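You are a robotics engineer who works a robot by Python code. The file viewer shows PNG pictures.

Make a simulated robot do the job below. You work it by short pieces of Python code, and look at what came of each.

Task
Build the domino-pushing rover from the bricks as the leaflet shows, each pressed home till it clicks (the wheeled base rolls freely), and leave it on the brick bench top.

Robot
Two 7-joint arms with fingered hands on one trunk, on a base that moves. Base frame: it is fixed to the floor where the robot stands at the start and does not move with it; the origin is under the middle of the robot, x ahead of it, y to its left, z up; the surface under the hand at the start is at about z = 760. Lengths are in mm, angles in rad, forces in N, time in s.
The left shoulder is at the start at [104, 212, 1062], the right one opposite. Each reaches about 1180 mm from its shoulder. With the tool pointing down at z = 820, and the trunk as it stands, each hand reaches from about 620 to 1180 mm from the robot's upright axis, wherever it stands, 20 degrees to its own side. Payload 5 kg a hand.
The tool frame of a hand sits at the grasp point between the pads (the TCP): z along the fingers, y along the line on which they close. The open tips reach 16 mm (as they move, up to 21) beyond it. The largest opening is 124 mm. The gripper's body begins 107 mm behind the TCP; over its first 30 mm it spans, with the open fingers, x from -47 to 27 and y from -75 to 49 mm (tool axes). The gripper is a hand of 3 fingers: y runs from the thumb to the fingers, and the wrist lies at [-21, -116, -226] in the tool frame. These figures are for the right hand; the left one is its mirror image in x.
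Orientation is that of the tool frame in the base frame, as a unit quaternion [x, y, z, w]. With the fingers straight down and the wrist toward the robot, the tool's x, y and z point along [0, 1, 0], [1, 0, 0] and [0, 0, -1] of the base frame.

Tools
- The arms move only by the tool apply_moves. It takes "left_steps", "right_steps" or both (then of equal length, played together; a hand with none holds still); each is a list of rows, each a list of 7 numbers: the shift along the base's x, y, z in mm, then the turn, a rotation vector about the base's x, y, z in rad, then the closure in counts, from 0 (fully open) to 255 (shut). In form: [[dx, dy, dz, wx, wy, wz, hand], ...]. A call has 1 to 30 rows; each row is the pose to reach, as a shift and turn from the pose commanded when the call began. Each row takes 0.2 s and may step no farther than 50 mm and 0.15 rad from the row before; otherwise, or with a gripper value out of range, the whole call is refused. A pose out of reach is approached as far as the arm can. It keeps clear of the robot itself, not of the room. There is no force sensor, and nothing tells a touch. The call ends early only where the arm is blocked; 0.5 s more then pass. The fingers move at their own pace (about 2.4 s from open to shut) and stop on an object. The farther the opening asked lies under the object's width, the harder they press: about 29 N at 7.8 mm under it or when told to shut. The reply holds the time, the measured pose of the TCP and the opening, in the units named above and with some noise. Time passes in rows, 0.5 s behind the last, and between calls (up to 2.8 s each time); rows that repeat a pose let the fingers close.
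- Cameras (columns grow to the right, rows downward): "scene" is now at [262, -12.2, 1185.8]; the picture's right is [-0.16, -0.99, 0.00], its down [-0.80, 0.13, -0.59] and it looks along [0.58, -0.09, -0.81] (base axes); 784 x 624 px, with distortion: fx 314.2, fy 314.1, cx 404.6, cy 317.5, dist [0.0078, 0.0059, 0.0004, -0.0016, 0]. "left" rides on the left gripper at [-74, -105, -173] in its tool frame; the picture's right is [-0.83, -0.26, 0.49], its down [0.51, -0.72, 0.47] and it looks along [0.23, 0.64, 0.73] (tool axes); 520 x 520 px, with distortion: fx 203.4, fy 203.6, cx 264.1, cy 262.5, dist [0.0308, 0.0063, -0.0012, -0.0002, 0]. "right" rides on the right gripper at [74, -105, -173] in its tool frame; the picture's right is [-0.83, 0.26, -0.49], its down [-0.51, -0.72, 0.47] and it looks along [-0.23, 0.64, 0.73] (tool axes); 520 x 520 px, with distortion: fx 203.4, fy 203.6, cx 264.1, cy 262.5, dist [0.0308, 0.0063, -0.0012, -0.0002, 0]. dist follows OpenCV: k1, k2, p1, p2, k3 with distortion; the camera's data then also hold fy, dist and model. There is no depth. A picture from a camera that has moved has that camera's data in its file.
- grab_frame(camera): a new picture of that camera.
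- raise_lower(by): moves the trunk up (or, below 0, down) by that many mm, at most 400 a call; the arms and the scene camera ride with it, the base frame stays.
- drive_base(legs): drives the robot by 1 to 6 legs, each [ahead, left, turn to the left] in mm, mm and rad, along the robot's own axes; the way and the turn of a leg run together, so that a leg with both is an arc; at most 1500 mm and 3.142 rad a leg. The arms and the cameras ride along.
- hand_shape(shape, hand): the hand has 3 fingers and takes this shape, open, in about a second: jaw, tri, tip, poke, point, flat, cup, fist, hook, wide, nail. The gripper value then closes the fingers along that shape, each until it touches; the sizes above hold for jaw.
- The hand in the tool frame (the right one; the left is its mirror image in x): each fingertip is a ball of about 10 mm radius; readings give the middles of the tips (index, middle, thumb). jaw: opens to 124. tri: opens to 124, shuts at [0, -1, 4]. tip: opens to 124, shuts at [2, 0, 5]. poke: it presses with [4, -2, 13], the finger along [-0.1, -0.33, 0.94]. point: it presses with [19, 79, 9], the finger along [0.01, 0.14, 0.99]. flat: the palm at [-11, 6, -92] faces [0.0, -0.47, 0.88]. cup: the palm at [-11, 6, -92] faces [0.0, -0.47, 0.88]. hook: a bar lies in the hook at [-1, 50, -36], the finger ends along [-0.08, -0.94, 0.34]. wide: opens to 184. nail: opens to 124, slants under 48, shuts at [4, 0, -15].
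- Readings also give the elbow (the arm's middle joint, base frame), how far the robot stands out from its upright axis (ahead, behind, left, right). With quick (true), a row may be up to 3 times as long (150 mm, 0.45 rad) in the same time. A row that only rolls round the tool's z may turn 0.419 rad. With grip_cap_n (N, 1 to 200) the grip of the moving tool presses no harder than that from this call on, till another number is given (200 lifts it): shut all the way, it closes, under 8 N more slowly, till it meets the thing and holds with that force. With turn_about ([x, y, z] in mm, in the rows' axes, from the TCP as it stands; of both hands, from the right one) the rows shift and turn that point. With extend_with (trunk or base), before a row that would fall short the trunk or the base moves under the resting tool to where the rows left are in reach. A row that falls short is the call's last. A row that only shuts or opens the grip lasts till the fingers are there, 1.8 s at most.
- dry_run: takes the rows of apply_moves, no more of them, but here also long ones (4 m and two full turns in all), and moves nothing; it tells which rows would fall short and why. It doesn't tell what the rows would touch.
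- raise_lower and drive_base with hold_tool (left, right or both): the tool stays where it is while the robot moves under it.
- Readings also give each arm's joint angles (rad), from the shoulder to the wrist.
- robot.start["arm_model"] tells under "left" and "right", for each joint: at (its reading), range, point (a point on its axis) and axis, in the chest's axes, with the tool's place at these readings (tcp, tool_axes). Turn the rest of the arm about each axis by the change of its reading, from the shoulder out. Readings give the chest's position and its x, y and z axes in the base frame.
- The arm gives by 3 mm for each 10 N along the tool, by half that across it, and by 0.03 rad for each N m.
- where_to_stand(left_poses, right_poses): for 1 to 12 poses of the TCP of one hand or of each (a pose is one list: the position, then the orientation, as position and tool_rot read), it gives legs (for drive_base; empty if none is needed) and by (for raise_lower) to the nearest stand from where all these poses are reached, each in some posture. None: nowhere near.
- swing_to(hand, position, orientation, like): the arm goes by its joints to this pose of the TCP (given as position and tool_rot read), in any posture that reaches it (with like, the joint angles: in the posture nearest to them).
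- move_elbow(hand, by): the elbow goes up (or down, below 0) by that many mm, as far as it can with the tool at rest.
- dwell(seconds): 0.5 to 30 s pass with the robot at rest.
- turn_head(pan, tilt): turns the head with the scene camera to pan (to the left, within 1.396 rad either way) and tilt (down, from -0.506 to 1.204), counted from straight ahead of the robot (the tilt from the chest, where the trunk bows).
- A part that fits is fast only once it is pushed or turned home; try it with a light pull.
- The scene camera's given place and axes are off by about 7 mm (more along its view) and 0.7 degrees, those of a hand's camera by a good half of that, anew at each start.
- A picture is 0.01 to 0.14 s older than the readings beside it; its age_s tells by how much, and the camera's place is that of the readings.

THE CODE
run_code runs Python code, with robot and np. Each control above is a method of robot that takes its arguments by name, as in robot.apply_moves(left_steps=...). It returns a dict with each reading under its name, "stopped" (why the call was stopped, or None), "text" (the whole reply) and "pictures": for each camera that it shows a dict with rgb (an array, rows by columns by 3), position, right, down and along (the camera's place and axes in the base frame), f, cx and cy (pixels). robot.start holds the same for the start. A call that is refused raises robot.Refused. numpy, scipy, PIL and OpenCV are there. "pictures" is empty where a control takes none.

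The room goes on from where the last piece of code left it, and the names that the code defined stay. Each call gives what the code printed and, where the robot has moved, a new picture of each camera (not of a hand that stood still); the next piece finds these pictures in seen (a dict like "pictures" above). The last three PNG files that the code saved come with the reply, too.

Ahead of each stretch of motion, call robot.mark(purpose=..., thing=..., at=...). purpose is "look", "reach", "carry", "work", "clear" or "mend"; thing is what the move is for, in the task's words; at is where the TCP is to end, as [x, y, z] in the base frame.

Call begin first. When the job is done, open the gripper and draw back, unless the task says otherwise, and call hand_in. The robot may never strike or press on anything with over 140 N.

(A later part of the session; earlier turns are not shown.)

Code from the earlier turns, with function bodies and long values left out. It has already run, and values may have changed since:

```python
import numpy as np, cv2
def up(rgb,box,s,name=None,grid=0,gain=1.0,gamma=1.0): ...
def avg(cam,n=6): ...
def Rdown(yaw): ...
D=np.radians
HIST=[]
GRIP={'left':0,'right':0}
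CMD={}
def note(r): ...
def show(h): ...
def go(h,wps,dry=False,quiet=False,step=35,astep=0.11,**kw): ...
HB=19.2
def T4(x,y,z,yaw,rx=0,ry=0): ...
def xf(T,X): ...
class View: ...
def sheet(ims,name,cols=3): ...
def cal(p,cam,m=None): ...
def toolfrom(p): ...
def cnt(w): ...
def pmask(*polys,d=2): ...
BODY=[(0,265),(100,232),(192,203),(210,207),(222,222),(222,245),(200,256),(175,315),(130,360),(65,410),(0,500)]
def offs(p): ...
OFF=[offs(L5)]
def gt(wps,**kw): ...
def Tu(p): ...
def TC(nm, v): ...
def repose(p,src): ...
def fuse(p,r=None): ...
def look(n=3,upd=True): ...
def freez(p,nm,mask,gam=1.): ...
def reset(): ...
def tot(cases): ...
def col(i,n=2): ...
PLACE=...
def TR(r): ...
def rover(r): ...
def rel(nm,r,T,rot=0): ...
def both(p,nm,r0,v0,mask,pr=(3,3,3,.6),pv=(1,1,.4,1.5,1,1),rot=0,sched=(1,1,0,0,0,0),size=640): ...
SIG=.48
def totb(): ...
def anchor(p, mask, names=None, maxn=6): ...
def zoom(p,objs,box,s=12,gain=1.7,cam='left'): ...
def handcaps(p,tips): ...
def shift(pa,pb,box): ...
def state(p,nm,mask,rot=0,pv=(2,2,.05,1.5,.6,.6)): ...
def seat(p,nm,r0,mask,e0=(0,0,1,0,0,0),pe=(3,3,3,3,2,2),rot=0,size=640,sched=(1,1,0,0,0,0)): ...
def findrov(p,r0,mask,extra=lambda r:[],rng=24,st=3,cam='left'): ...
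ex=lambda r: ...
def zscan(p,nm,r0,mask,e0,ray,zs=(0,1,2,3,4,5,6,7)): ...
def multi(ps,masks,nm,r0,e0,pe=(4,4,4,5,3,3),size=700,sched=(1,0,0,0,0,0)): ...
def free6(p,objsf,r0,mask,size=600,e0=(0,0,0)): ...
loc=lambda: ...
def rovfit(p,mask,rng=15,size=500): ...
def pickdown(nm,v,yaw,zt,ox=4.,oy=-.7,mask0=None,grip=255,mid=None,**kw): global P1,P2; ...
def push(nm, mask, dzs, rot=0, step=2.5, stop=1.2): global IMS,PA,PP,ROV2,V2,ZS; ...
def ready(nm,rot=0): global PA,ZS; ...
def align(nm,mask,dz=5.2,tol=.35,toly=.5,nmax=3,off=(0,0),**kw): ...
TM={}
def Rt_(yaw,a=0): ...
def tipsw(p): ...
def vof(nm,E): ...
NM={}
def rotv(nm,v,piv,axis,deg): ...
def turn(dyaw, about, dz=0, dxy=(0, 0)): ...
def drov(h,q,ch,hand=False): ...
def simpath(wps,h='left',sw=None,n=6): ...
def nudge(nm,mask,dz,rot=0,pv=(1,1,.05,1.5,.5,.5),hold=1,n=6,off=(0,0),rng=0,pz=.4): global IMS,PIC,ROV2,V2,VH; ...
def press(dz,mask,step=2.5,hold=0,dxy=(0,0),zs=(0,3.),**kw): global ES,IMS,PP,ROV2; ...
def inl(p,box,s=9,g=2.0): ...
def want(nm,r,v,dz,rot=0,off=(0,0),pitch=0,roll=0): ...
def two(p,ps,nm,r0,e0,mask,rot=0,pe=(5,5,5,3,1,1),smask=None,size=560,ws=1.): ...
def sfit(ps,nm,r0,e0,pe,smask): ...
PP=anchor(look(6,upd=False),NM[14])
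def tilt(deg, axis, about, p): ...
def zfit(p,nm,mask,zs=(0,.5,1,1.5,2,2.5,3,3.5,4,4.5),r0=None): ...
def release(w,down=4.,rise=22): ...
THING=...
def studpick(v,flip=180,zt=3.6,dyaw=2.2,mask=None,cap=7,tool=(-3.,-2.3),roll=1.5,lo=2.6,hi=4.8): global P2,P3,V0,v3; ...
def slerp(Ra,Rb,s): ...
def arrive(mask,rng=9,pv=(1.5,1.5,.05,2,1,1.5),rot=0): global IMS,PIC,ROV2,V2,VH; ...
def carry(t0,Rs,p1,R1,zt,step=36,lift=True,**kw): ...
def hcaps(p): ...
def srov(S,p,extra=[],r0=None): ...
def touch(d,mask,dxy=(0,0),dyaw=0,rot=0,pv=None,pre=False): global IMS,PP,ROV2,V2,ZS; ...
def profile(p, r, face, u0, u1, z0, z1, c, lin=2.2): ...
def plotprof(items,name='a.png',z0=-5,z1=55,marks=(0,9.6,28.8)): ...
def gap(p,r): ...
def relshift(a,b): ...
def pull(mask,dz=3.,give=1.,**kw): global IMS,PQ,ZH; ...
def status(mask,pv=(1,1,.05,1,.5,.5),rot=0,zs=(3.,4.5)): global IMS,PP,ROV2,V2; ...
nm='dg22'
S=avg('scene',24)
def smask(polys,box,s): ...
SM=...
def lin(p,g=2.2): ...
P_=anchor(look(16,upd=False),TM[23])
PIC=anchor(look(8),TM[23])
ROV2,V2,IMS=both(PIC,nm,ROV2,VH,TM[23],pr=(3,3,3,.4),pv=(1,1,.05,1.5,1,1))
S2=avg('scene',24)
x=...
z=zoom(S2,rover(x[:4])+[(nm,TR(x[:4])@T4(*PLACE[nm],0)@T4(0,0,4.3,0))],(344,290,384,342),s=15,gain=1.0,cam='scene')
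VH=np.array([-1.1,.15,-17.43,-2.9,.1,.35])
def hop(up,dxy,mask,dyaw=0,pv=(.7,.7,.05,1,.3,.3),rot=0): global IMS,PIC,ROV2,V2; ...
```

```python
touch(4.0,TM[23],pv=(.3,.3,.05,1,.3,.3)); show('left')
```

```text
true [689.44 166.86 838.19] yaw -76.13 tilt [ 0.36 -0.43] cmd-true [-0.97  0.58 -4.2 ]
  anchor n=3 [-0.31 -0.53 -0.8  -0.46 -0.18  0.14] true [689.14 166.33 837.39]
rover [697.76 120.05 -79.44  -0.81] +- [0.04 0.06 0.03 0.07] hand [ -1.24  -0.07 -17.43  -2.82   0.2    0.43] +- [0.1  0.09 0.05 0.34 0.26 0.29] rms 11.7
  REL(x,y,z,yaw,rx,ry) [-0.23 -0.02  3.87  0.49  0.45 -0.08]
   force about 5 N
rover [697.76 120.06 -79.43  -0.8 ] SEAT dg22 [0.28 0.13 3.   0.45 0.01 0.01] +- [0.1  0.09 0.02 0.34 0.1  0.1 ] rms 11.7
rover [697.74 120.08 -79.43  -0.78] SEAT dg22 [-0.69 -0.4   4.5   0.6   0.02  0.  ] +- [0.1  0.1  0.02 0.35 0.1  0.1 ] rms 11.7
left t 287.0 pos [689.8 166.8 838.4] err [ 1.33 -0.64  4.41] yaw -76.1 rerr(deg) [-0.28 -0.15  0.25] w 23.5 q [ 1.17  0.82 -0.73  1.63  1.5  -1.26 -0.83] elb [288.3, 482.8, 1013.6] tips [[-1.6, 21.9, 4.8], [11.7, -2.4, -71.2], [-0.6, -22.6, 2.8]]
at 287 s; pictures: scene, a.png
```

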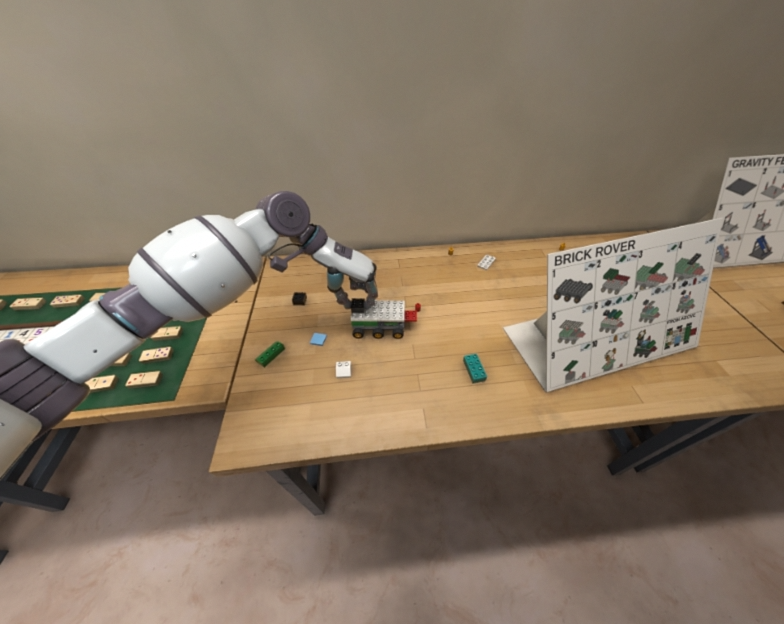

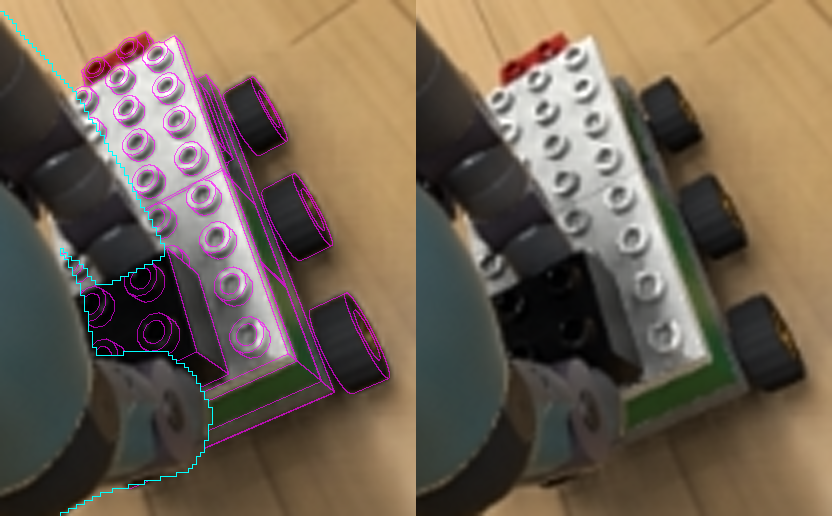

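```python
press(9,TM[23],2.3,hold=1); zfit(PP,nm,TM[23]); sheet(IMS,'a.png',2)
ROV2,V2,IMS=both(PP,nm,ROV2,VH,TM[23],pr=(3,3,3,.3),pv=(.7,.7,.3,1,2,2))
```

```text
true [689.79 165.58 837.8 ] yaw -76.05 tilt [ 0.72 -1.07] cmd-true [ -1.32   1.87 -12.8 ]
  anchor n=3 [-0.84 -0.21 -0.93 -0.34 -0.12 -0.06] true [688.94 165.37 836.87]
  roll search [(0.209, 0.0), (0.24, 1.5), (0.261, -1.5), (0.31, -3.0)]
rover [697.94 119.13 -79.37  -0.75] SEAT dg22 [ 0.03 -0.04  2.78  0.09  0.11  0.05] +- [0.05 0.05 0.2  0.24 0.25 0.29] rms 12.3
rover [697.92 119.15 -79.38  -0.72] SEAT dg22 [ 0.02 -0.04  2.87  0.1   0.16  0.03] +- [0.05 0.05 0.21 0.24 0.26 0.28] rms 12.3
   hand z 836.87, force about 33 N, w 23.5 tips [[-1.8, 21.2, 4.9], [11.7, -2.4, -71.2], [1.3, -22.9, 2.6]]
   zfit [0.31 0.28 0.24 0.19 0.16 0.13 0.13 0.15 0.17 0.2 ] -> 2.81
rover [697.97 119.11 -79.42  -0.76] +- [0.05 0.07 0.04 0.08] hand [ -0.69   0.07 -17.42  -3.35  -0.18  -0.13] +- [0.19 0.13 0.27 0.38 0.5  0.81] rms 12.4
  REL(x,y,z,yaw,rx,ry) [ 0.57 -0.22  3.31  0.01  0.34 -1.35]
at 288 s; pictures: scene, a.png
```

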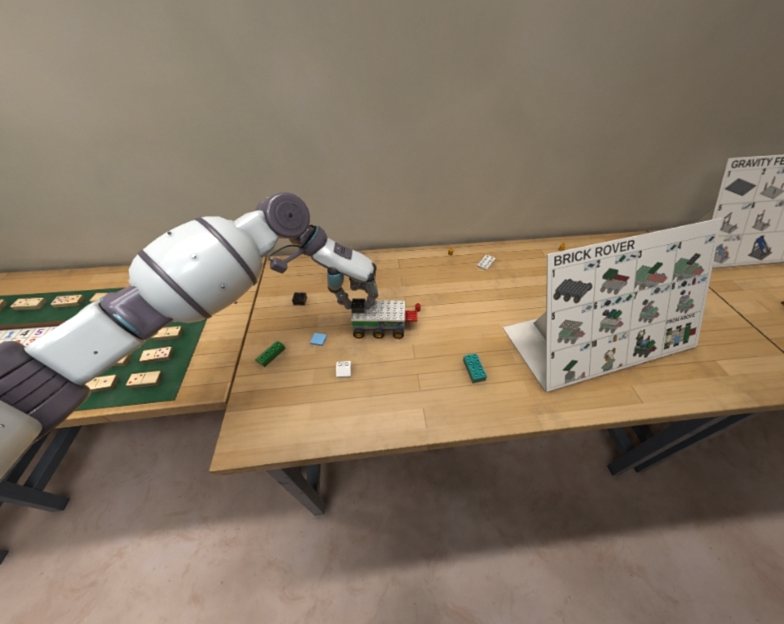

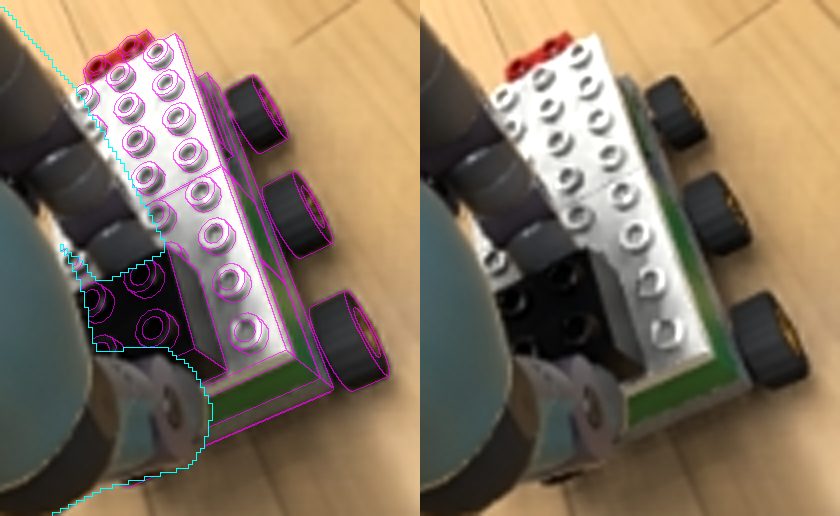

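```python
press(4.6,TM[23],2.3,hold=1); zfit(PP,nm,TM[23]); sheet(IMS,'a.png',2)
ROV2,V2,IMS=both(PP,nm,ROV2,VH,TM[23],pr=(3,3,3,.3),pv=(.7,.7,.3,1,2,2))
```

```text
true [690.74 164.24 837.6 ] yaw -76.40 tilt [ 0.64 -1.34] cmd-true [ -2.27   3.2  -17.21]
  anchor n=3 [-1.44 -0.08 -0.8  -0.46 -0.04 -0.02] true [689.3  164.16 836.81]
  roll search [(0.232, 0.0), (0.242, 1.5), (0.29, -1.5), (0.341, -3.0)]
rover [698.15 118.04 -79.43  -0.62] SEAT dg22 [ 0.01 -0.02  3.08  0.02  0.07 -0.02] +- [0.05 0.05 0.22 0.25 0.26 0.29] rms 12.8
rover [698.18 117.98 -79.41  -0.71] SEAT dg22 [ 0.01 -0.01  3.13  0.01  0.04 -0.03] +- [0.05 0.05 0.21 0.24 0.26 0.28] rms 12.8
   hand z 836.81, force about 48 N, w 23.7 tips [[-1.8, 21.2, 4.9], [11.7, -2.4, -71.2], [0.6, -23.8, 3.6]]
   zfit [0.34 0.3  0.26 0.21 0.17 0.13 0.12 0.14 0.17 0.2 ] -> 2.94
rover [698.2  117.94 -79.42  -0.75] +- [0.05 0.06 0.04 0.08] hand [ -0.89   0.19 -17.37  -3.14  -0.19   0.17] +- [0.27 0.12 0.27 0.44 0.48 0.99] rms 12.8
  REL(x,y,z,yaw,rx,ry) [ 0.45 -0.03  3.28 -0.12  0.18 -1.31]
at 289 s; pictures: scene, a.png
```

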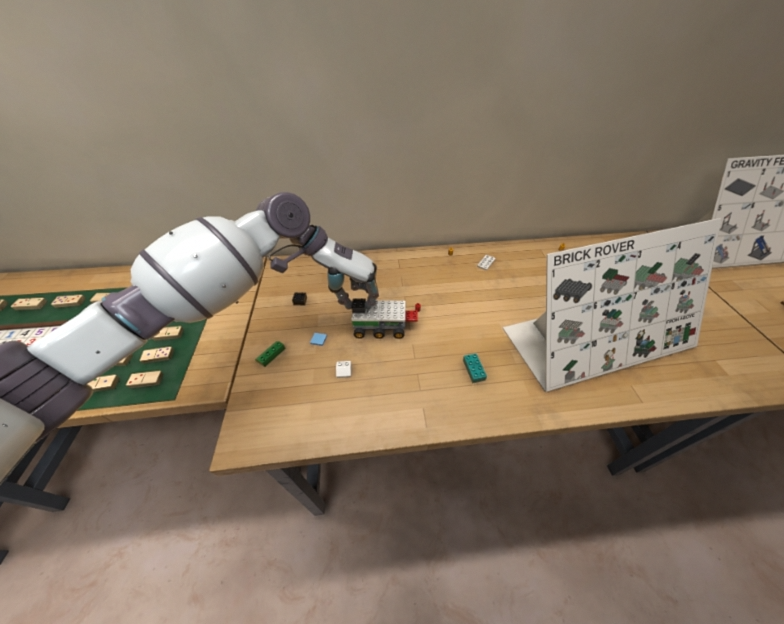

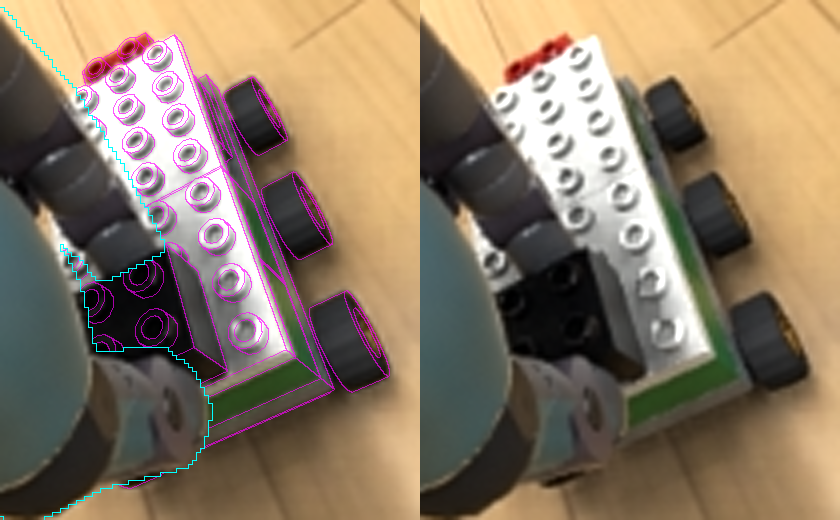

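```python
for r in HIST:
    if 129<r['t']<140 or 14<r['t']<17:
        c=r.get('cmd',{}).get('left'); print(r['t'],np.round(r['left_position'],1),None if c is None else np.round(c[0],1),r['left_width'],r['left_fingertips'])
print(xf(np.linalg.inv(TR(ROV2)),tipsw(PP)))
S=avg('scene',16); z=zoom(lin(S,.7),rover(ROV2),(338,280,398,342),s=13,gain=1.0,cam='scene'); sheet([z[1]],'a.png',2)
```

```text
15.5 [1053.  -305.1  778.5] [1053.3 -304.5  780.5] 26.3 [[-9.6, 20.4, 5.9], [14.3, 23.5, 4.4], [0.1, -25.7, 4.5]]
129.2 [423.  233.8 800.2] [423.  235.5 799.4] 50.2 [[0.0, 34.2, 5.7], [12.9, -3.1, -56.9], [0.2, -36.2, 2.9]]
130.4 [423.  236.4 778.1] [423.1 236.4 776.1] 43.4 [[-0.8, 31.7, 4.6], [12.9, -3.1, -56.9], [0.3, -33.0, 4.5]]
131.2 [422.8 232.5 775.9] [423.  235.  772.5] 39.4 [[-0.8, 26.6, 5.9], [13.2, -4.6, -58.0], [-0.4, -25.4, 2.9]]
132.7 [422.4 234.4 778.5] [423.  235.  772.5] 16.7 [[-2.3, 16.6, 4.9], [12.8, -3.8, -59.6], [-0.3, -22.3, 4.5]]
134.2 [424.8 233.4 775.8] [423.3 236.8 768.2] 56.0 [[0.3, 39.5, 3.9], [12.7, -4.4, -56.7], [0.3, -35.9, 2.5]]
135.6 [426.4 236.3 778.4] [423.8 236.5 772.2] 27.6 [[-1.2, 20.5, 5.0], [12.7, -4.4, -56.7], [0.1, -31.9, 4.0]]
136.9 [425.8 235.8 778.2] [423.8 236.5 776. ] 17.1 [[-2.3, 13.0, 4.6], [13.1, -4.0, -62.4], [0.1, -26.9, 3.3]]
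138.0 [423.6 235.1 788.3] [423.8 236.5 786. ] 7.0 [[-2.8, 9.9, 5.8], [12.2, -4.6, -57.6], [-0.6, -18.3, 3.1]]
138.8 [424.4 234.5 798.8] [423.8 236.5 796. ] 23.0 [[-1.5, 24.3, 5.5], [12.1, -4.3, -57.1], [-0.5, -25.1, 4.0]]
139.8 [424.3 234.6 798.4] None 112.8 [[-0.2, 69.7, 2.7], [12.1, -4.3, -57.1], [0.2, -70.6, 2.3]]
[[-25.69  -0.91  51.51]
 [-70.77  -0.89  51.65]]
at 289 s; pictures: a.png
```

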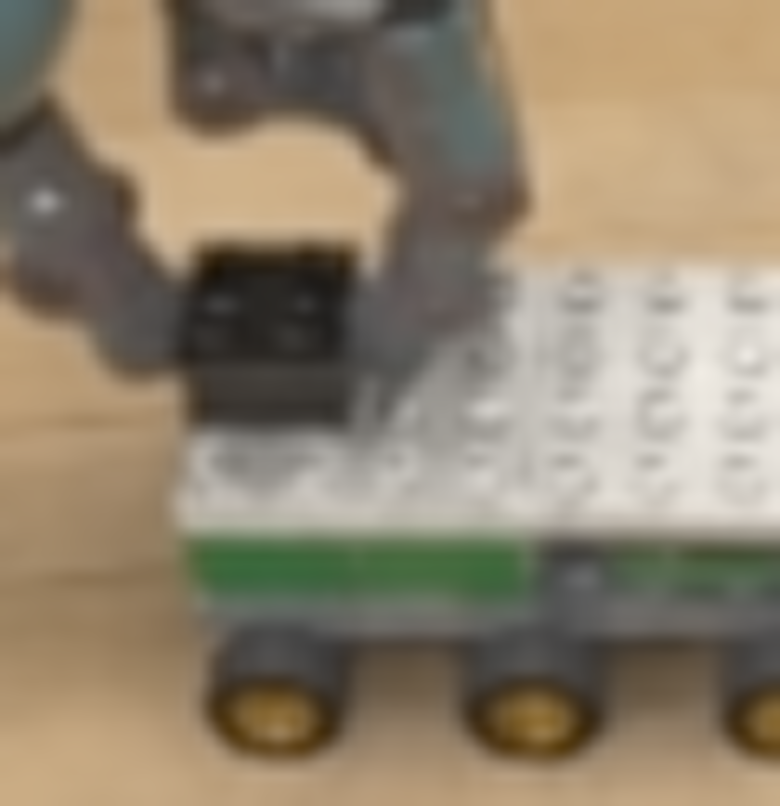

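```python
p0,R0=CMD['left']; print(p0); robot.mark(purpose='mend',thing=THING[nm],at=[689.,166.,842.])
go('left',[(np.r_[p0[:2],835.6],None,None,6),(None,None,cnt(37)),(np.r_[p0[:2],842.0],None,None,4)])
PIC=anchor(look(8),TM[23]); OFF[0]=offs(PIC)
up(PIC['rgb'],(200,230,330,380),7,'b.png',grid=10,gain=1.4)
```

```text
[688.47 167.44 820.39]
left t 291.2 pos [688.4 167.4 842.1] err [-0.07 -0.04  0.1 ] yaw -76.4 rerr(deg) [-0.07 -0.01 -0.09] w 37.9 q [ 1.18  0.82 -0.72  1.63  1.51 -1.28 -0.83] elb [291.6, 484.3, 1016.3] tips [[-2.0, 28.7, 5.3], [12.3, -3.8, -56.6], [-0.3, -29.6, 2.6]]
  true [689.37 167.66 843.33] yaw -76.51 tilt [ 0.16 -0.21] cmd-true [-0.9  -0.22 -1.33]
  anchor n=3 [-0.73 -0.26 -0.69 -0.41 -0.07  0.07] true [688.64 167.4  842.64]
at 291 s; pictures: scene, left, b.png
```

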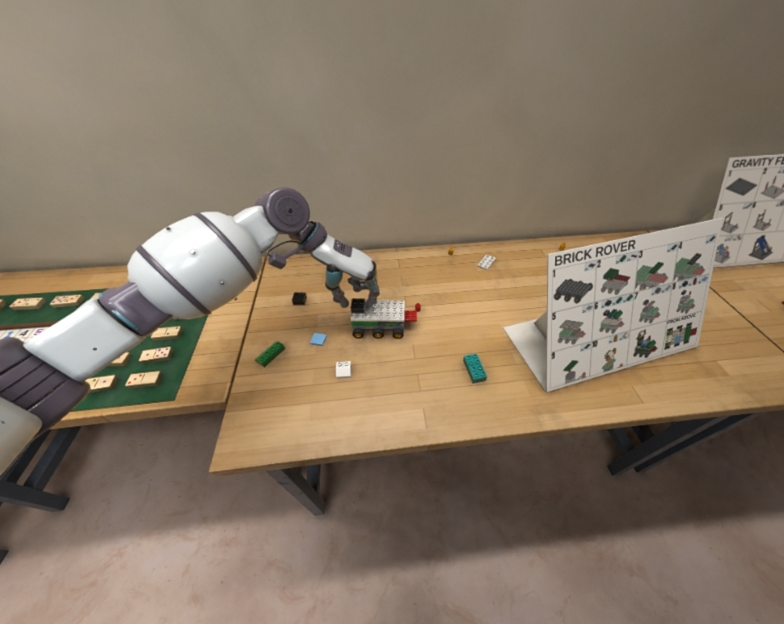

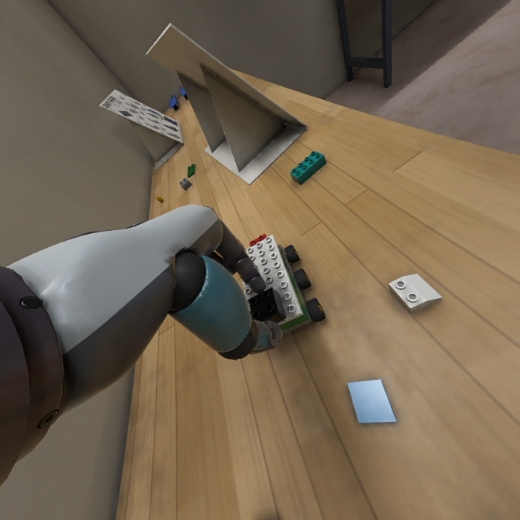

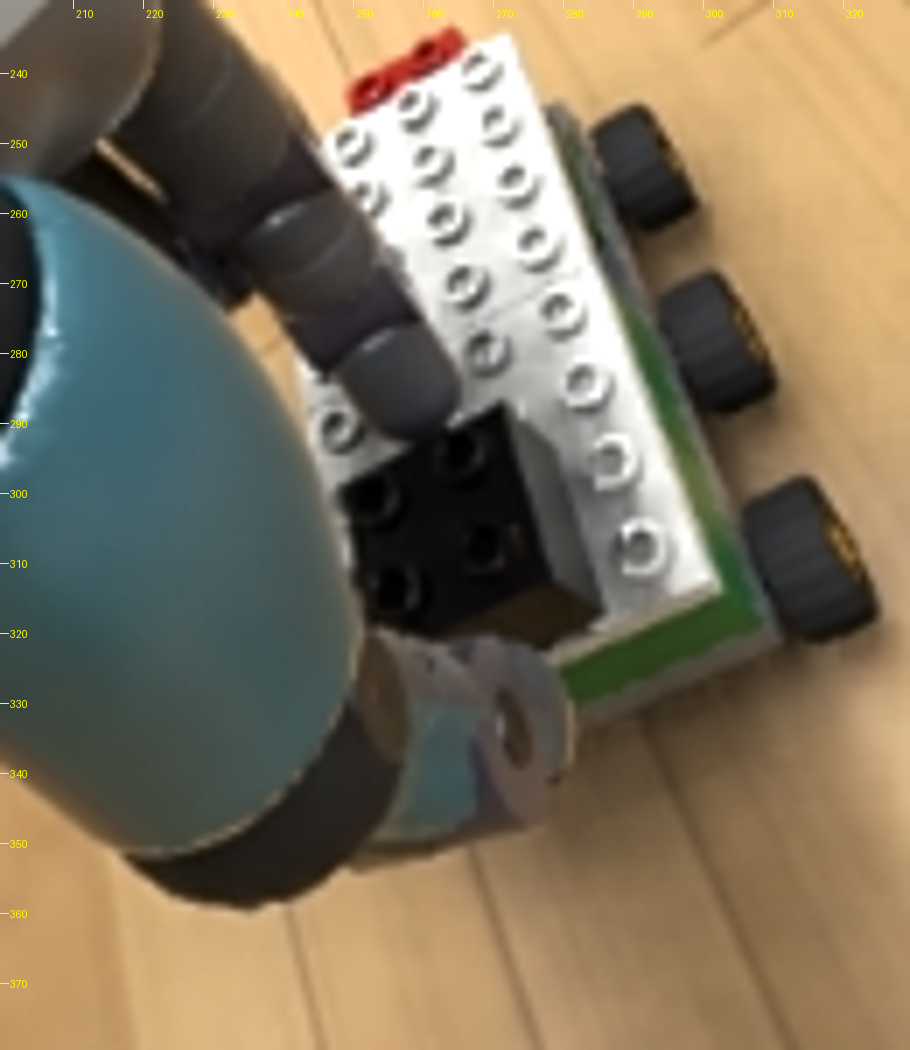

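```python
TM[37]=pmask(BODY,[(205,215),(226,227),(244,247),(257,266),(265,283),(265,290),(259,293),(253,291),(247,283),(243,281),(236,271),(232,274),(215,262)],[(195,250),(215,259),(235,277),(246,298),(251,319),(262,320),(273,320),(279,325),(282,333),(281,341),(276,348),(252,354),(235,360),(218,353),(195,338)],d=1)
ROV2=findrov(PIC,ROV2,TM[37],lambda r:[(nm,TR(r)@T4(*PLACE[nm],0)@T4(0,0,3.5,0))],rng=4.5,st=1.5)
for z in (3.,4.4): r_,e_,im_=seat(PIC,nm,ROV2,TM[37],e0=(0,0,z,0,0,0),pe=(3,3,.02,3,.1,.1),sched=(1,0,0,0,0,0))
r_,e_,im_=seat(PIC,nm,ROV2,TM[37],e0=(0,0,3.5,0,0,0),pe=(3,3,3,3,2,2),sched=(1,0,0,0,0,0)); ROV2=r_
zfit(PIC,nm,TM[37]); sheet(im_,'a.png',2); print(xf(np.linalg.inv(TR(ROV2)),tipsw(PIC)))
```

```text
roll search [(0.258, -3.0), (0.299, -1.5), (0.312, -4.5), (0.401, 0.0)]
rover [697.68 120.13 -79.49  -0.45] SEAT dg22 [ 0.13  0.01  3.   -0.25 -0.    0.01] +- [0.09 0.09 0.02 0.3  0.1  0.1 ] rms 12.3
rover [697.67 120.15 -79.49  -0.43] SEAT dg22 [-0.69 -0.48  4.4  -0.2   0.01  0.02] +- [0.09 0.09 0.02 0.3  0.1  0.1 ] rms 12.3
rover [697.65 120.18 -79.49  -0.38] SEAT dg22 [-0.01 -0.09  3.22 -0.16 -0.05  0.96] +- [0.29 0.18 0.41 0.38 0.44 0.63] rms 12.3
   zfit [0.35 0.32 0.29 0.25 0.22 0.19 0.18 0.2  0.24 0.28] -> 2.86
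[[-19.29  -0.74  56.16]
 [-77.61  -2.08  58.59]]
at 291 s; pictures: a.png
```

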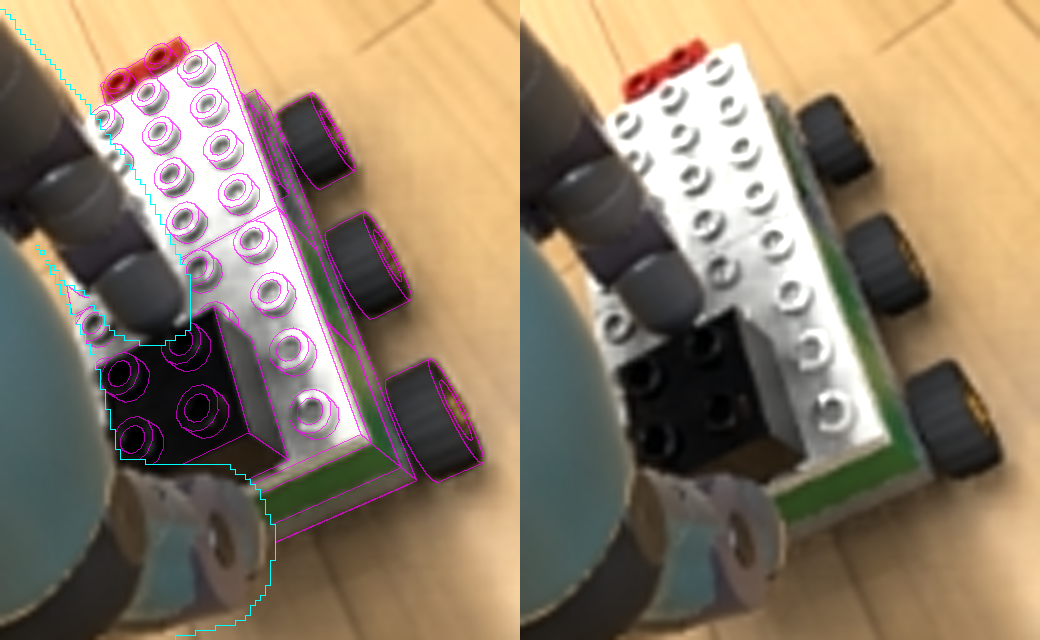

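```python
p1,R1=turn(0,xf(TR(ROV2),PLACE[nm]),-2.6,(.2,.8)); robot.mark(purpose='work',thing=THING[nm],at=[689.3,167.,838.])
go('left',[(p1,R1,None),(None,None,255),(None,None,None)])
PP=anchor(look(8,upd=False),TM[23]); ROV2=findrov(PP,ROV2,TM[23],lambda r:[(nm,TR(r)@T4(*PLACE[nm],0)@T4(0,0,3,0))],rng=4.5,st=1.5)
ROV2,e_,im_=seat(PP,nm,ROV2,TM[23],e0=(0,0,3.1,0,0,0),pe=(3,3,.02,3,2,2),sched=(1,0,0,0,0,0)); sheet(im_,'a.png',2); print(xf(np.linalg.inv(TR(ROV2)),tipsw(PP)))
```

```text
left t 292.9 pos [690.3 168.  841.8] err [1.01 0.61 2.4 ] yaw -76.3 rerr(deg) [-0.2   0.09  0.03] w 24.6 q [ 1.18  0.82 -0.72  1.63  1.5  -1.28 -0.83] elb [292.5, 481.7, 1011.7] tips [[-11.1, 21.0, 6.2], [11.7, -3.5, -65.8], [4.1, -21.7, 1.7]]
  true [690.69 167.91 841.88] yaw -76.43 tilt [ 0.08 -0.28] cmd-true [-1.39 -0.52 -2.48]
  anchor n=3 [-0.78 -0.7  -1.44 -0.2  -0.18 -0.03] true [689.9  167.21 840.44]
  roll search [(0.752, -4.5), (0.754, -3.0), (0.825, 0.0), (0.826, -1.5)]
rover [697.71 124.31 -79.81  -0.03] SEAT dg22 [ 1.47 -1.33  3.1  -3.04 -3.02  1.37] +- [0.32 0.4  0.02 1.24 1.4  1.63] rms 33.4
[[-21.95  -9.93  52.69]
 [-65.5    2.73  56.97]]
at 293 s; pictures: scene, left, a.png
```

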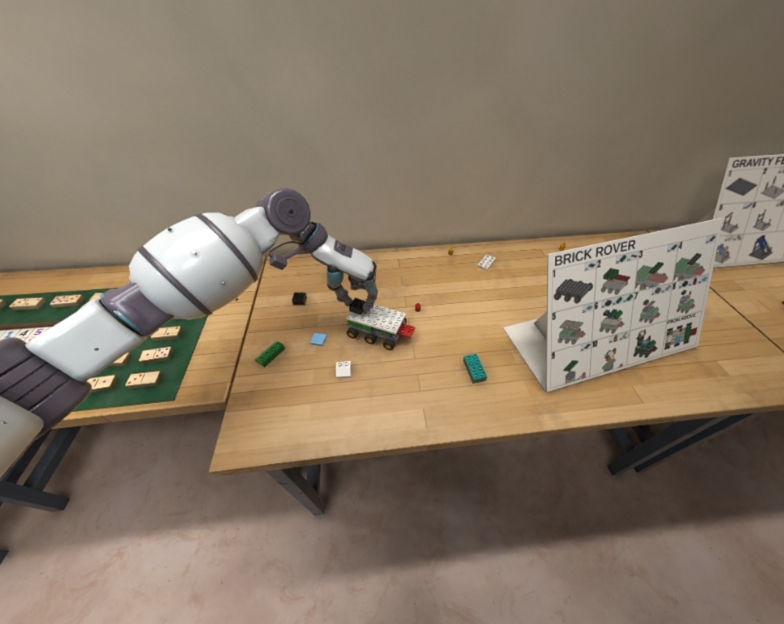

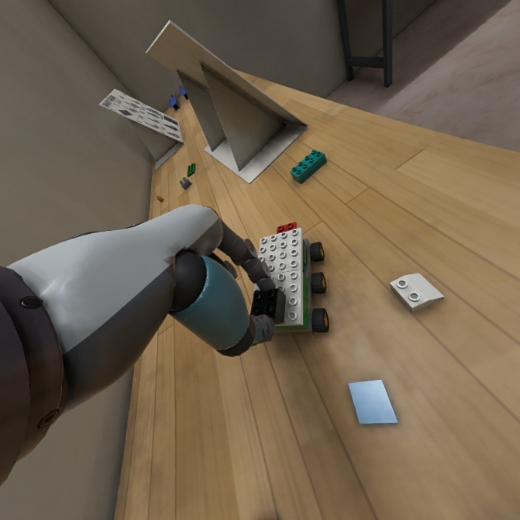

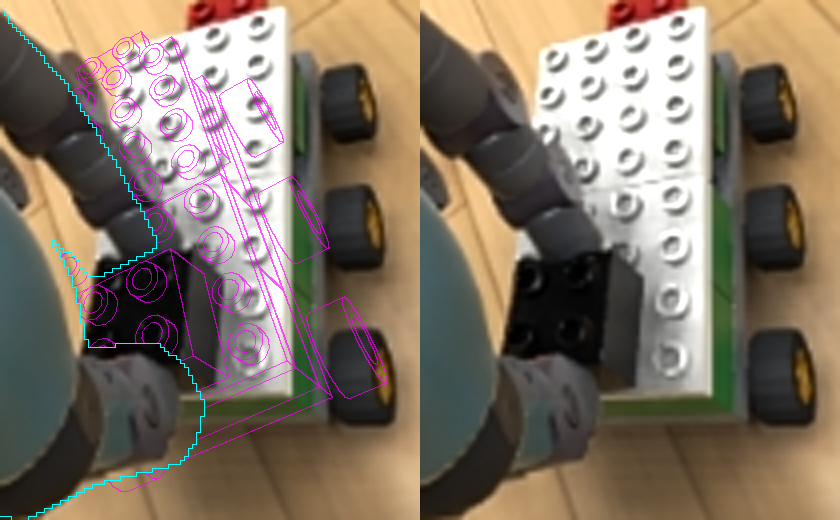

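```python
up(PP['rgb'],(200,215,340,365),7,'b.png',grid=10,gain=1.4)
TMx=pmask(BODY,[(205,215),(226,222),(247,239),(262,257),(268,272),(275,283),(275,289),(260,289),(256,283),(245,272),(238,280),(215,262)],[(195,250),(215,259),(235,277),(246,296),(250,314),(264,314),(273,319),(277,330),(275,340),(252,346),(235,355),(218,349),(195,335)],d=1)
c=np.r_[toolfrom(PP)[0][:2]]+Rdown(D(-76.4))[:2,:2]@np.array([-3.5,-.4]); best=[]
for yw in np.arange(-108,-92,2.):
    r0=np.r_[c+48*np.array([np.cos(D(yw)),np.sin(D(yw))]),yw,0]; ob=rover(r0)+[(nm,TR(r0)@T4(*PLACE[nm],0)@T4(0,0,3,0))]
    vw=View(cal(PP,'left'),ob,mask=TMx,sig=SIG,pad=12,SS=2); vw.setup(ob,1); best.append((vw.cost,yw,r0))
best.sort(key=lambda b:b[0]); print([(round(float(b[0]),2),b[1]) for b in best]); r0=best[0][2]
r0,e_,im_=seat(PP,nm,r0,TMx,e0=(0,0,3.1,0,0,0),pe=(.05,.05,.05,.1,.1,.1),sched=(3,2,2,1,1,0,0))
r0,e_,im_=seat(PP,nm,r0,TMx,e0=(0,0,3.1,0,0,0),pe=(3,3,.05,3,3,3),sched=(1,0,0,0,0)); sheet(im_,'a.png',2); print(xf(np.linalg.inv(TR(r0)),tipsw(PP)))
```

```text
[(0.18, np.float64(-100.0)), (0.27, np.float64(-102.0)), (0.35, np.float64(-98.0)), (0.4, np.float64(-104.0)), (0.45, np.float64(-96.0)), (0.49, np.float64(-106.0)), (0.52, np.float64(-94.0)), (0.56, np.float64(-108.0))]
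rover [678.21 120.06 -99.98  -0.33] SEAT dg22 [ 0.03  0.11  3.17 -0.01 -0.04  0.03] +- [0.05 0.04 0.05 0.1  0.1  0.1 ] rms 11.6
rover [678.17 120.1  -99.86  -0.35] SEAT dg22 [ 0.58  0.82  3.09 -0.34 -2.63  4.62] +- [0.11 0.08 0.05 0.43 0.38 0.62] rms 11.1
[[-24.72   1.68  53.01]
 [-69.96  -1.37  57.29]]
at 293 s; pictures: b.png, a.png
```

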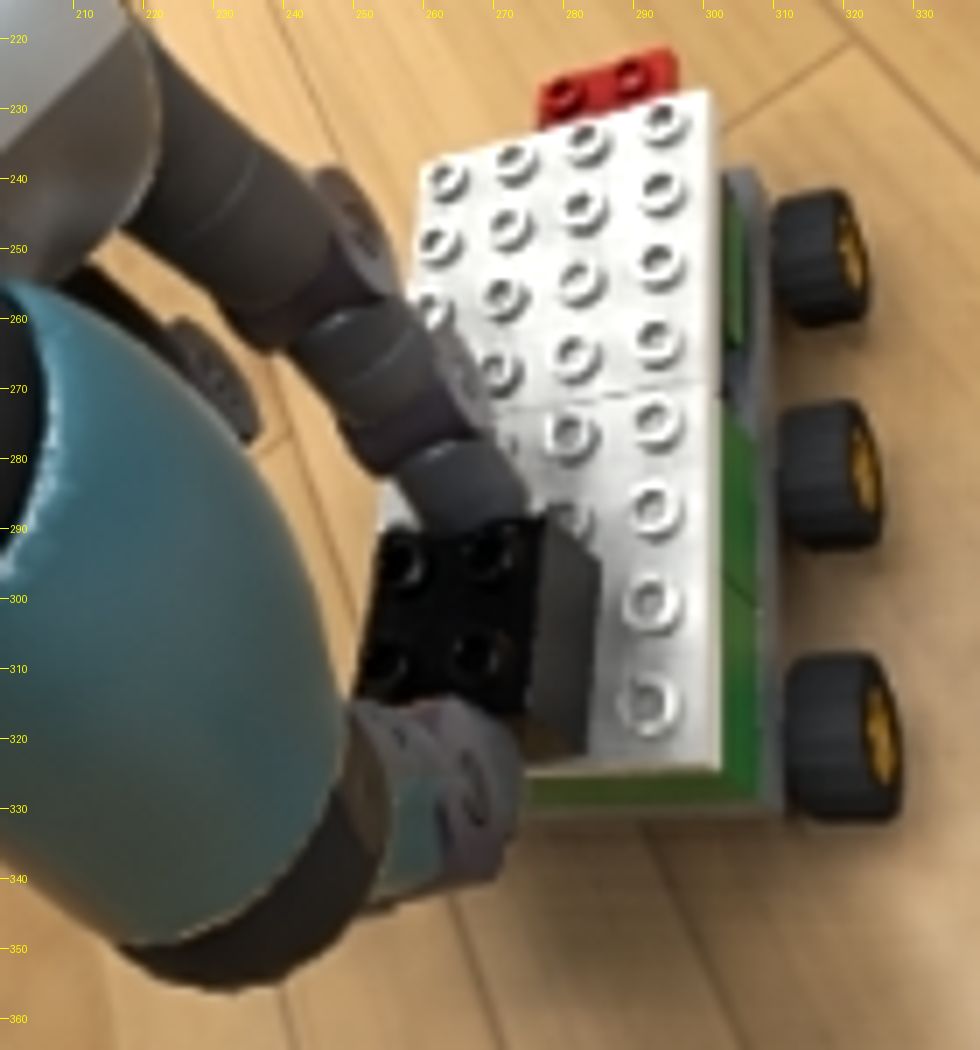

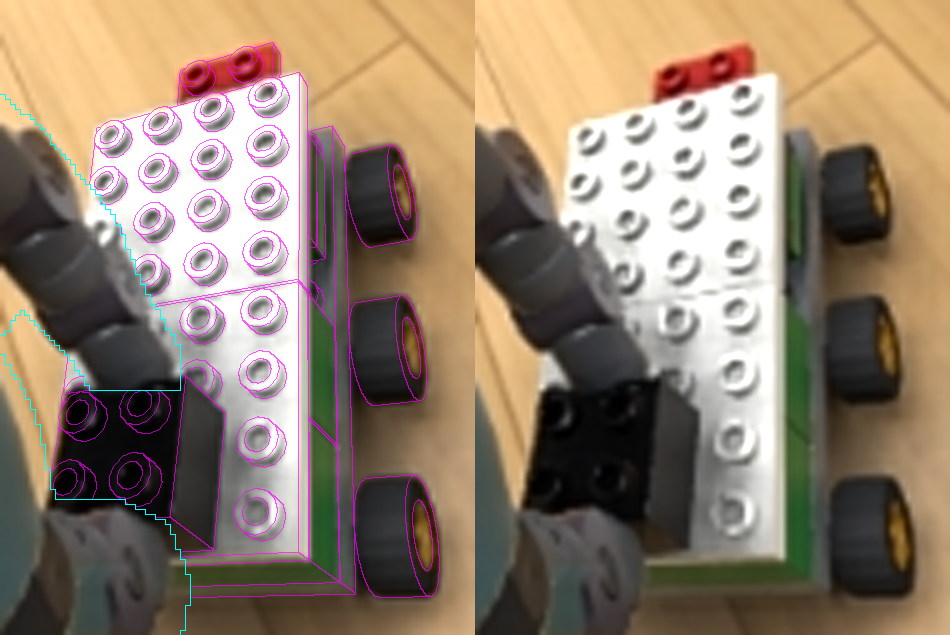

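```python
ROV2=r0; p0,R0=CMD['left']; robot.mark(purpose='mend',thing=THING[nm],at=[688.,167.,855.])
go('left',[(None,None,cnt(18)),(None,None,cnt(23)),(None,None,cnt(28)),(None,None,cnt(40)),(p0+[0,0,15],None,None,8)])
PIC=anchor(look(8),TM[37]); OFF[0]=offs(PIC)
def yawsearch(p,mask,c,yaws,extra,arm=48):
    best=[]
    for yw in yaws:
      for s in (-3,0,3):
        r0=np.r_[c+(arm+s)*np.array([np.cos(D(yw)),np.sin(D(yw))]),yw,0]; ob=rover(r0)+extra(r0)
        if not best: vw=View(cal(p,'left'),ob,mask=mask,sig=SIG,pad=40,SS=2)
        vw.setup(ob,1); best.append((vw.cost,yw,r0))
    best.sort(key=lambda b:b[0]); print([(round(float(b[0]),2),float(b[1])) for b in best[:5]]); return best[0][2]
c=xf(TR(ROV2),PLACE[nm])[:2]
r0=yawsearch(PIC,TM[37],c,np.arange(-104,-76,2.),lambda r:[(nm,TR(r)@T4(*PLACE[nm],0)@T4(0,0,3,0))])
r0,e_,im_=seat(PIC,nm,r0,TM[37],e0=(0,0,3.1,0,0,0),pe=(.05,.05,.05,.1,.1,.1),sched=(3,2,2,1,1,0,0))
r0,e_,im_=seat(PIC,nm,r0,TM[37],e0=(0,0,3.1,0,0,0),pe=(3,3,.05,3,3,3),sched=(1,0,0,0,0)); sheet(im_,'a.png',2)
```

```text
left t 295.3 pos [690.8 166.5 855. ] err [ 1.51 -0.89  0.6 ] yaw -76.4 rerr(deg) [-0.08  0.1  -0.09] w 39.7 q [ 1.19  0.82 -0.72  1.64  1.51 -1.29 -0.81] elb [291.3, 482.9, 1016.4] tips [[-2.4, 30.5, 4.9], [12.8, -5.8, -56.7], [-0.3, -31.0, 4.4]]
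  true [690.58 166.31 855.31] yaw -76.46 tilt [ 0.03 -0.25] cmd-true [-1.28  1.09 -0.91]
  anchor n=3 [-1.06  0.05 -0.85 -0.21 -0.04 -0.16] true [689.52 166.35 854.45]
[(0.21, -92.0), (0.27, -90.0), (0.34, -92.0), (0.38, -90.0), (0.39, -94.0)]
rover [685.5  119.1  -91.46  -0.51] SEAT dg22 [ 0.03  0.07  3.14 -0.01 -0.06  0.04] +- [0.04 0.04 0.05 0.09 0.1  0.1 ] rms 12.5
rover [685.46 119.1  -91.38  -0.54] SEAT dg22 [ 0.05  0.34  3.1  -0.02 -0.9   2.44] +- [0.08 0.09 0.05 0.34 0.43 0.63] rms 12.3
at 295 s; pictures: scene, left, a.png
```

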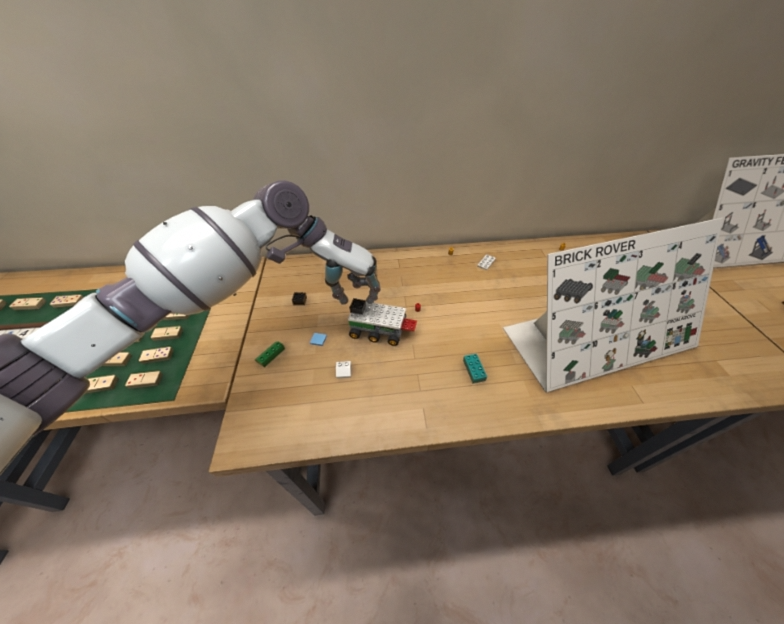

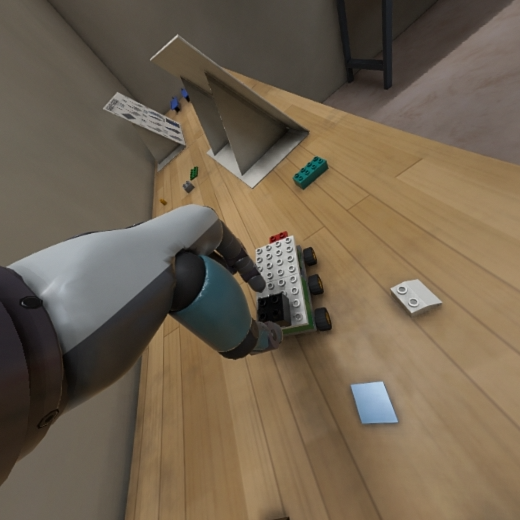

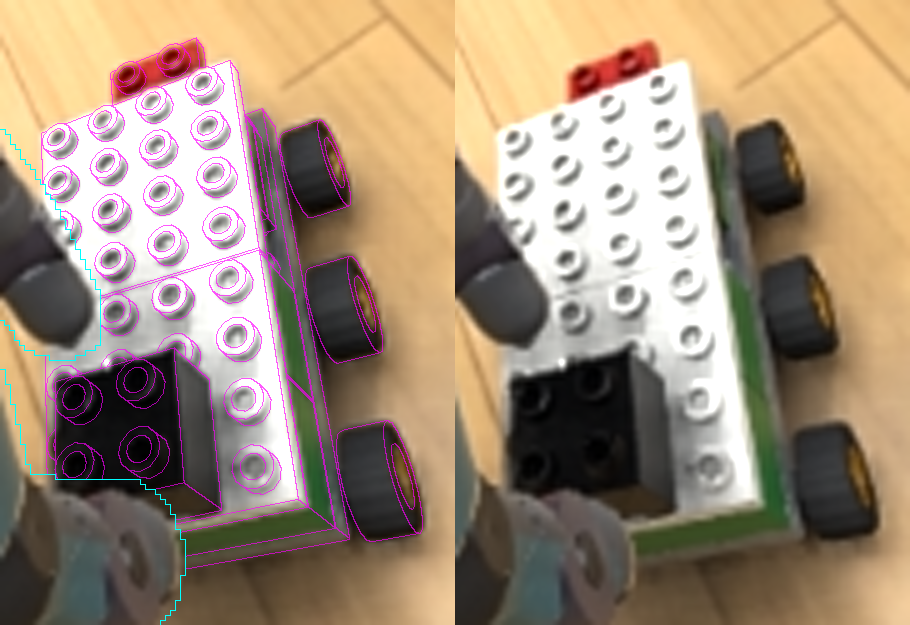

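```python
ROV2=r0
note(robot.hand_shape(shape='nail',hand='left')); GRIP['left']=0
top=xf(TR(ROV2),np.array(PLACE[nm])+[0.2,0,2.8+HB]); R=Rt_(ROV2[2]+2.2,1.5); xy=top[:2]-(R@np.array([-3.,-2.3,-5]))[:2]; print(top,xy)
robot.mark(purpose='mend',thing=THING[nm],at=[float(xy[0]),float(xy[1]),float(top[2]-2.8)])
gt([(np.r_[xy,top[2]+14],R,cnt(40)),(np.r_[xy,top[2]+9],R,cnt(26)),(None,None,None),(None,None,None),(np.r_[xy,top[2]+2],R,None,5)],astep=.06,grip_cap_n=7)
PIC=anchor(look(6),NM[25]); OFF[0]=offs(PIC)
r0,e_,im_=seat(PIC,nm,ROV2,NM[25],e0=(0,0,2.8,0,0,0),pe=(3,3,.05,3,3,3),sched=(1,0,0,0,0)); sheet(im_,'a.png',2); print(xf(np.linalg.inv(TR(r0)),tipsw(PIC)))
```

```text
[686.61 166.89 838.35] [689.65 164.5 ]
left t 298.4 pos [691.  163.7 840.5] err [ 1.58 -1.84  0.21] yaw -88.9 rerr(deg) [-0.21 -0.23  0.22] w 29.2 q [ 1.22  0.78 -0.75  1.55  1.61 -1.38 -1.07] elb [309.0, 466.4, 1016.3] tips [[-3.9, 23.4, -13.3], [12.7, -4.4, -56.7], [-3.2, -25.2, -16.4]]
  true [691.18 163.78 840.31] yaw -88.87 tilt [ 0.31 -1.62] cmd-true [-1.76  1.76 -0.02]
  anchor n=3 [-1.   -0.21 -0.6  -0.36 -0.08  0.15] true [690.17 163.57 839.71]
rover [685.35 118.86 -91.38  -0.75] SEAT dg22 [ 0.58  0.44  2.8  -0.2  -0.48  1.91] +- [0.07 0.08 0.05 0.27 0.34 0.66] rms 12.4
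[[-21.65   0.8   72.72]
 [-70.3   -0.66  74.43]]
at 298 s; pictures: scene, left, a.png
```

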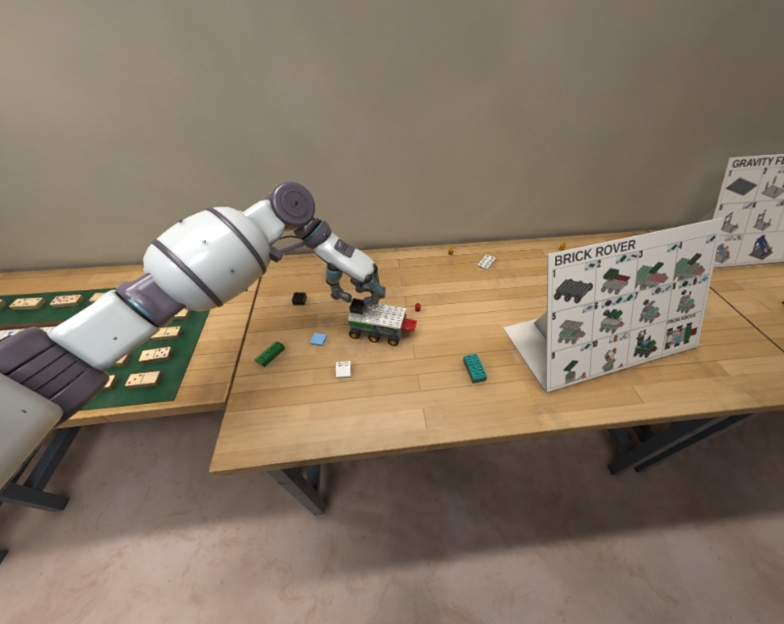

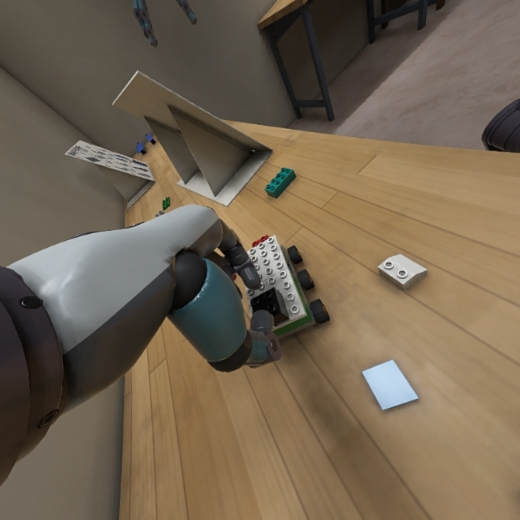

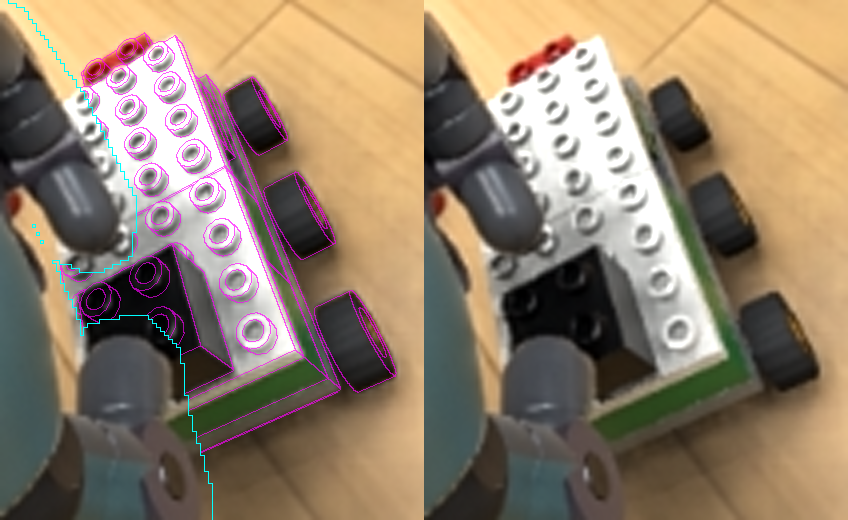

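```python
ROV2=r0
p1,R1=turn(0,top,-3.8,(-1.3,0))
go('left',[(p1,R1,cnt(22)),(None,None,None),(None,None,255),(None,None,None),(None,None,None)],grip_cap_n=7)
PP=anchor(look(6,upd=False),NM[14]); PIC=PP
ROV2=findrov(PP,ROV2,NM[14],lambda r:[(nm,TR(r)@T4(*PLACE[nm],0)@T4(0,0,3,0))],rng=4.5,st=1.5)
r0,e_,im_=seat(PP,nm,ROV2,NM[14],e0=(0,0,2.8,0,0,0),pe=(3,3,.05,3,3,3),sched=(1,0,0,0,0)); sheet(im_,'a.png',2); print(xf(np.linalg.inv(TR(r0)),tipsw(PP)))
```

```text
left t 300.4 pos [690.5 165.2 837. ] err [ 1.05 -1.64  0.51] yaw -88.9 rerr(deg) [-0.33 -0.23  0.22] w 14.7 q [ 1.22  0.78 -0.75  1.54  1.6  -1.38 -1.07] elb [305.2, 468.2, 1012.2] tips [[-5.4, 16.1, -13.9], [13.2, -5.2, -63.7], [-2.1, -20.4, -15.5]]
  true [690.97 165.03 837.14] yaw -88.85 tilt [ 0.37 -1.67] cmd-true [-1.52  1.81 -0.65]
  anchor n=3 [-1.37 -0.1  -1.01 -0.09 -0.13  0.09] true [689.6  164.93 836.13]
  roll search [(0.202, -1.5), (0.234, 0.0), (0.259, -3.0), (0.325, -4.5)]
rover [685.32 119.45 -91.33  -0.6 ] SEAT dg22 [ 0.53  0.73  2.8   0.02 -2.05  1.24] +- [0.1  0.08 0.05 0.31 0.37 0.68] rms 11.6
[[-29.66  -1.56  69.38]
 [-66.3    0.14  69.92]]
at 300 s; pictures: scene, left, a.png
```

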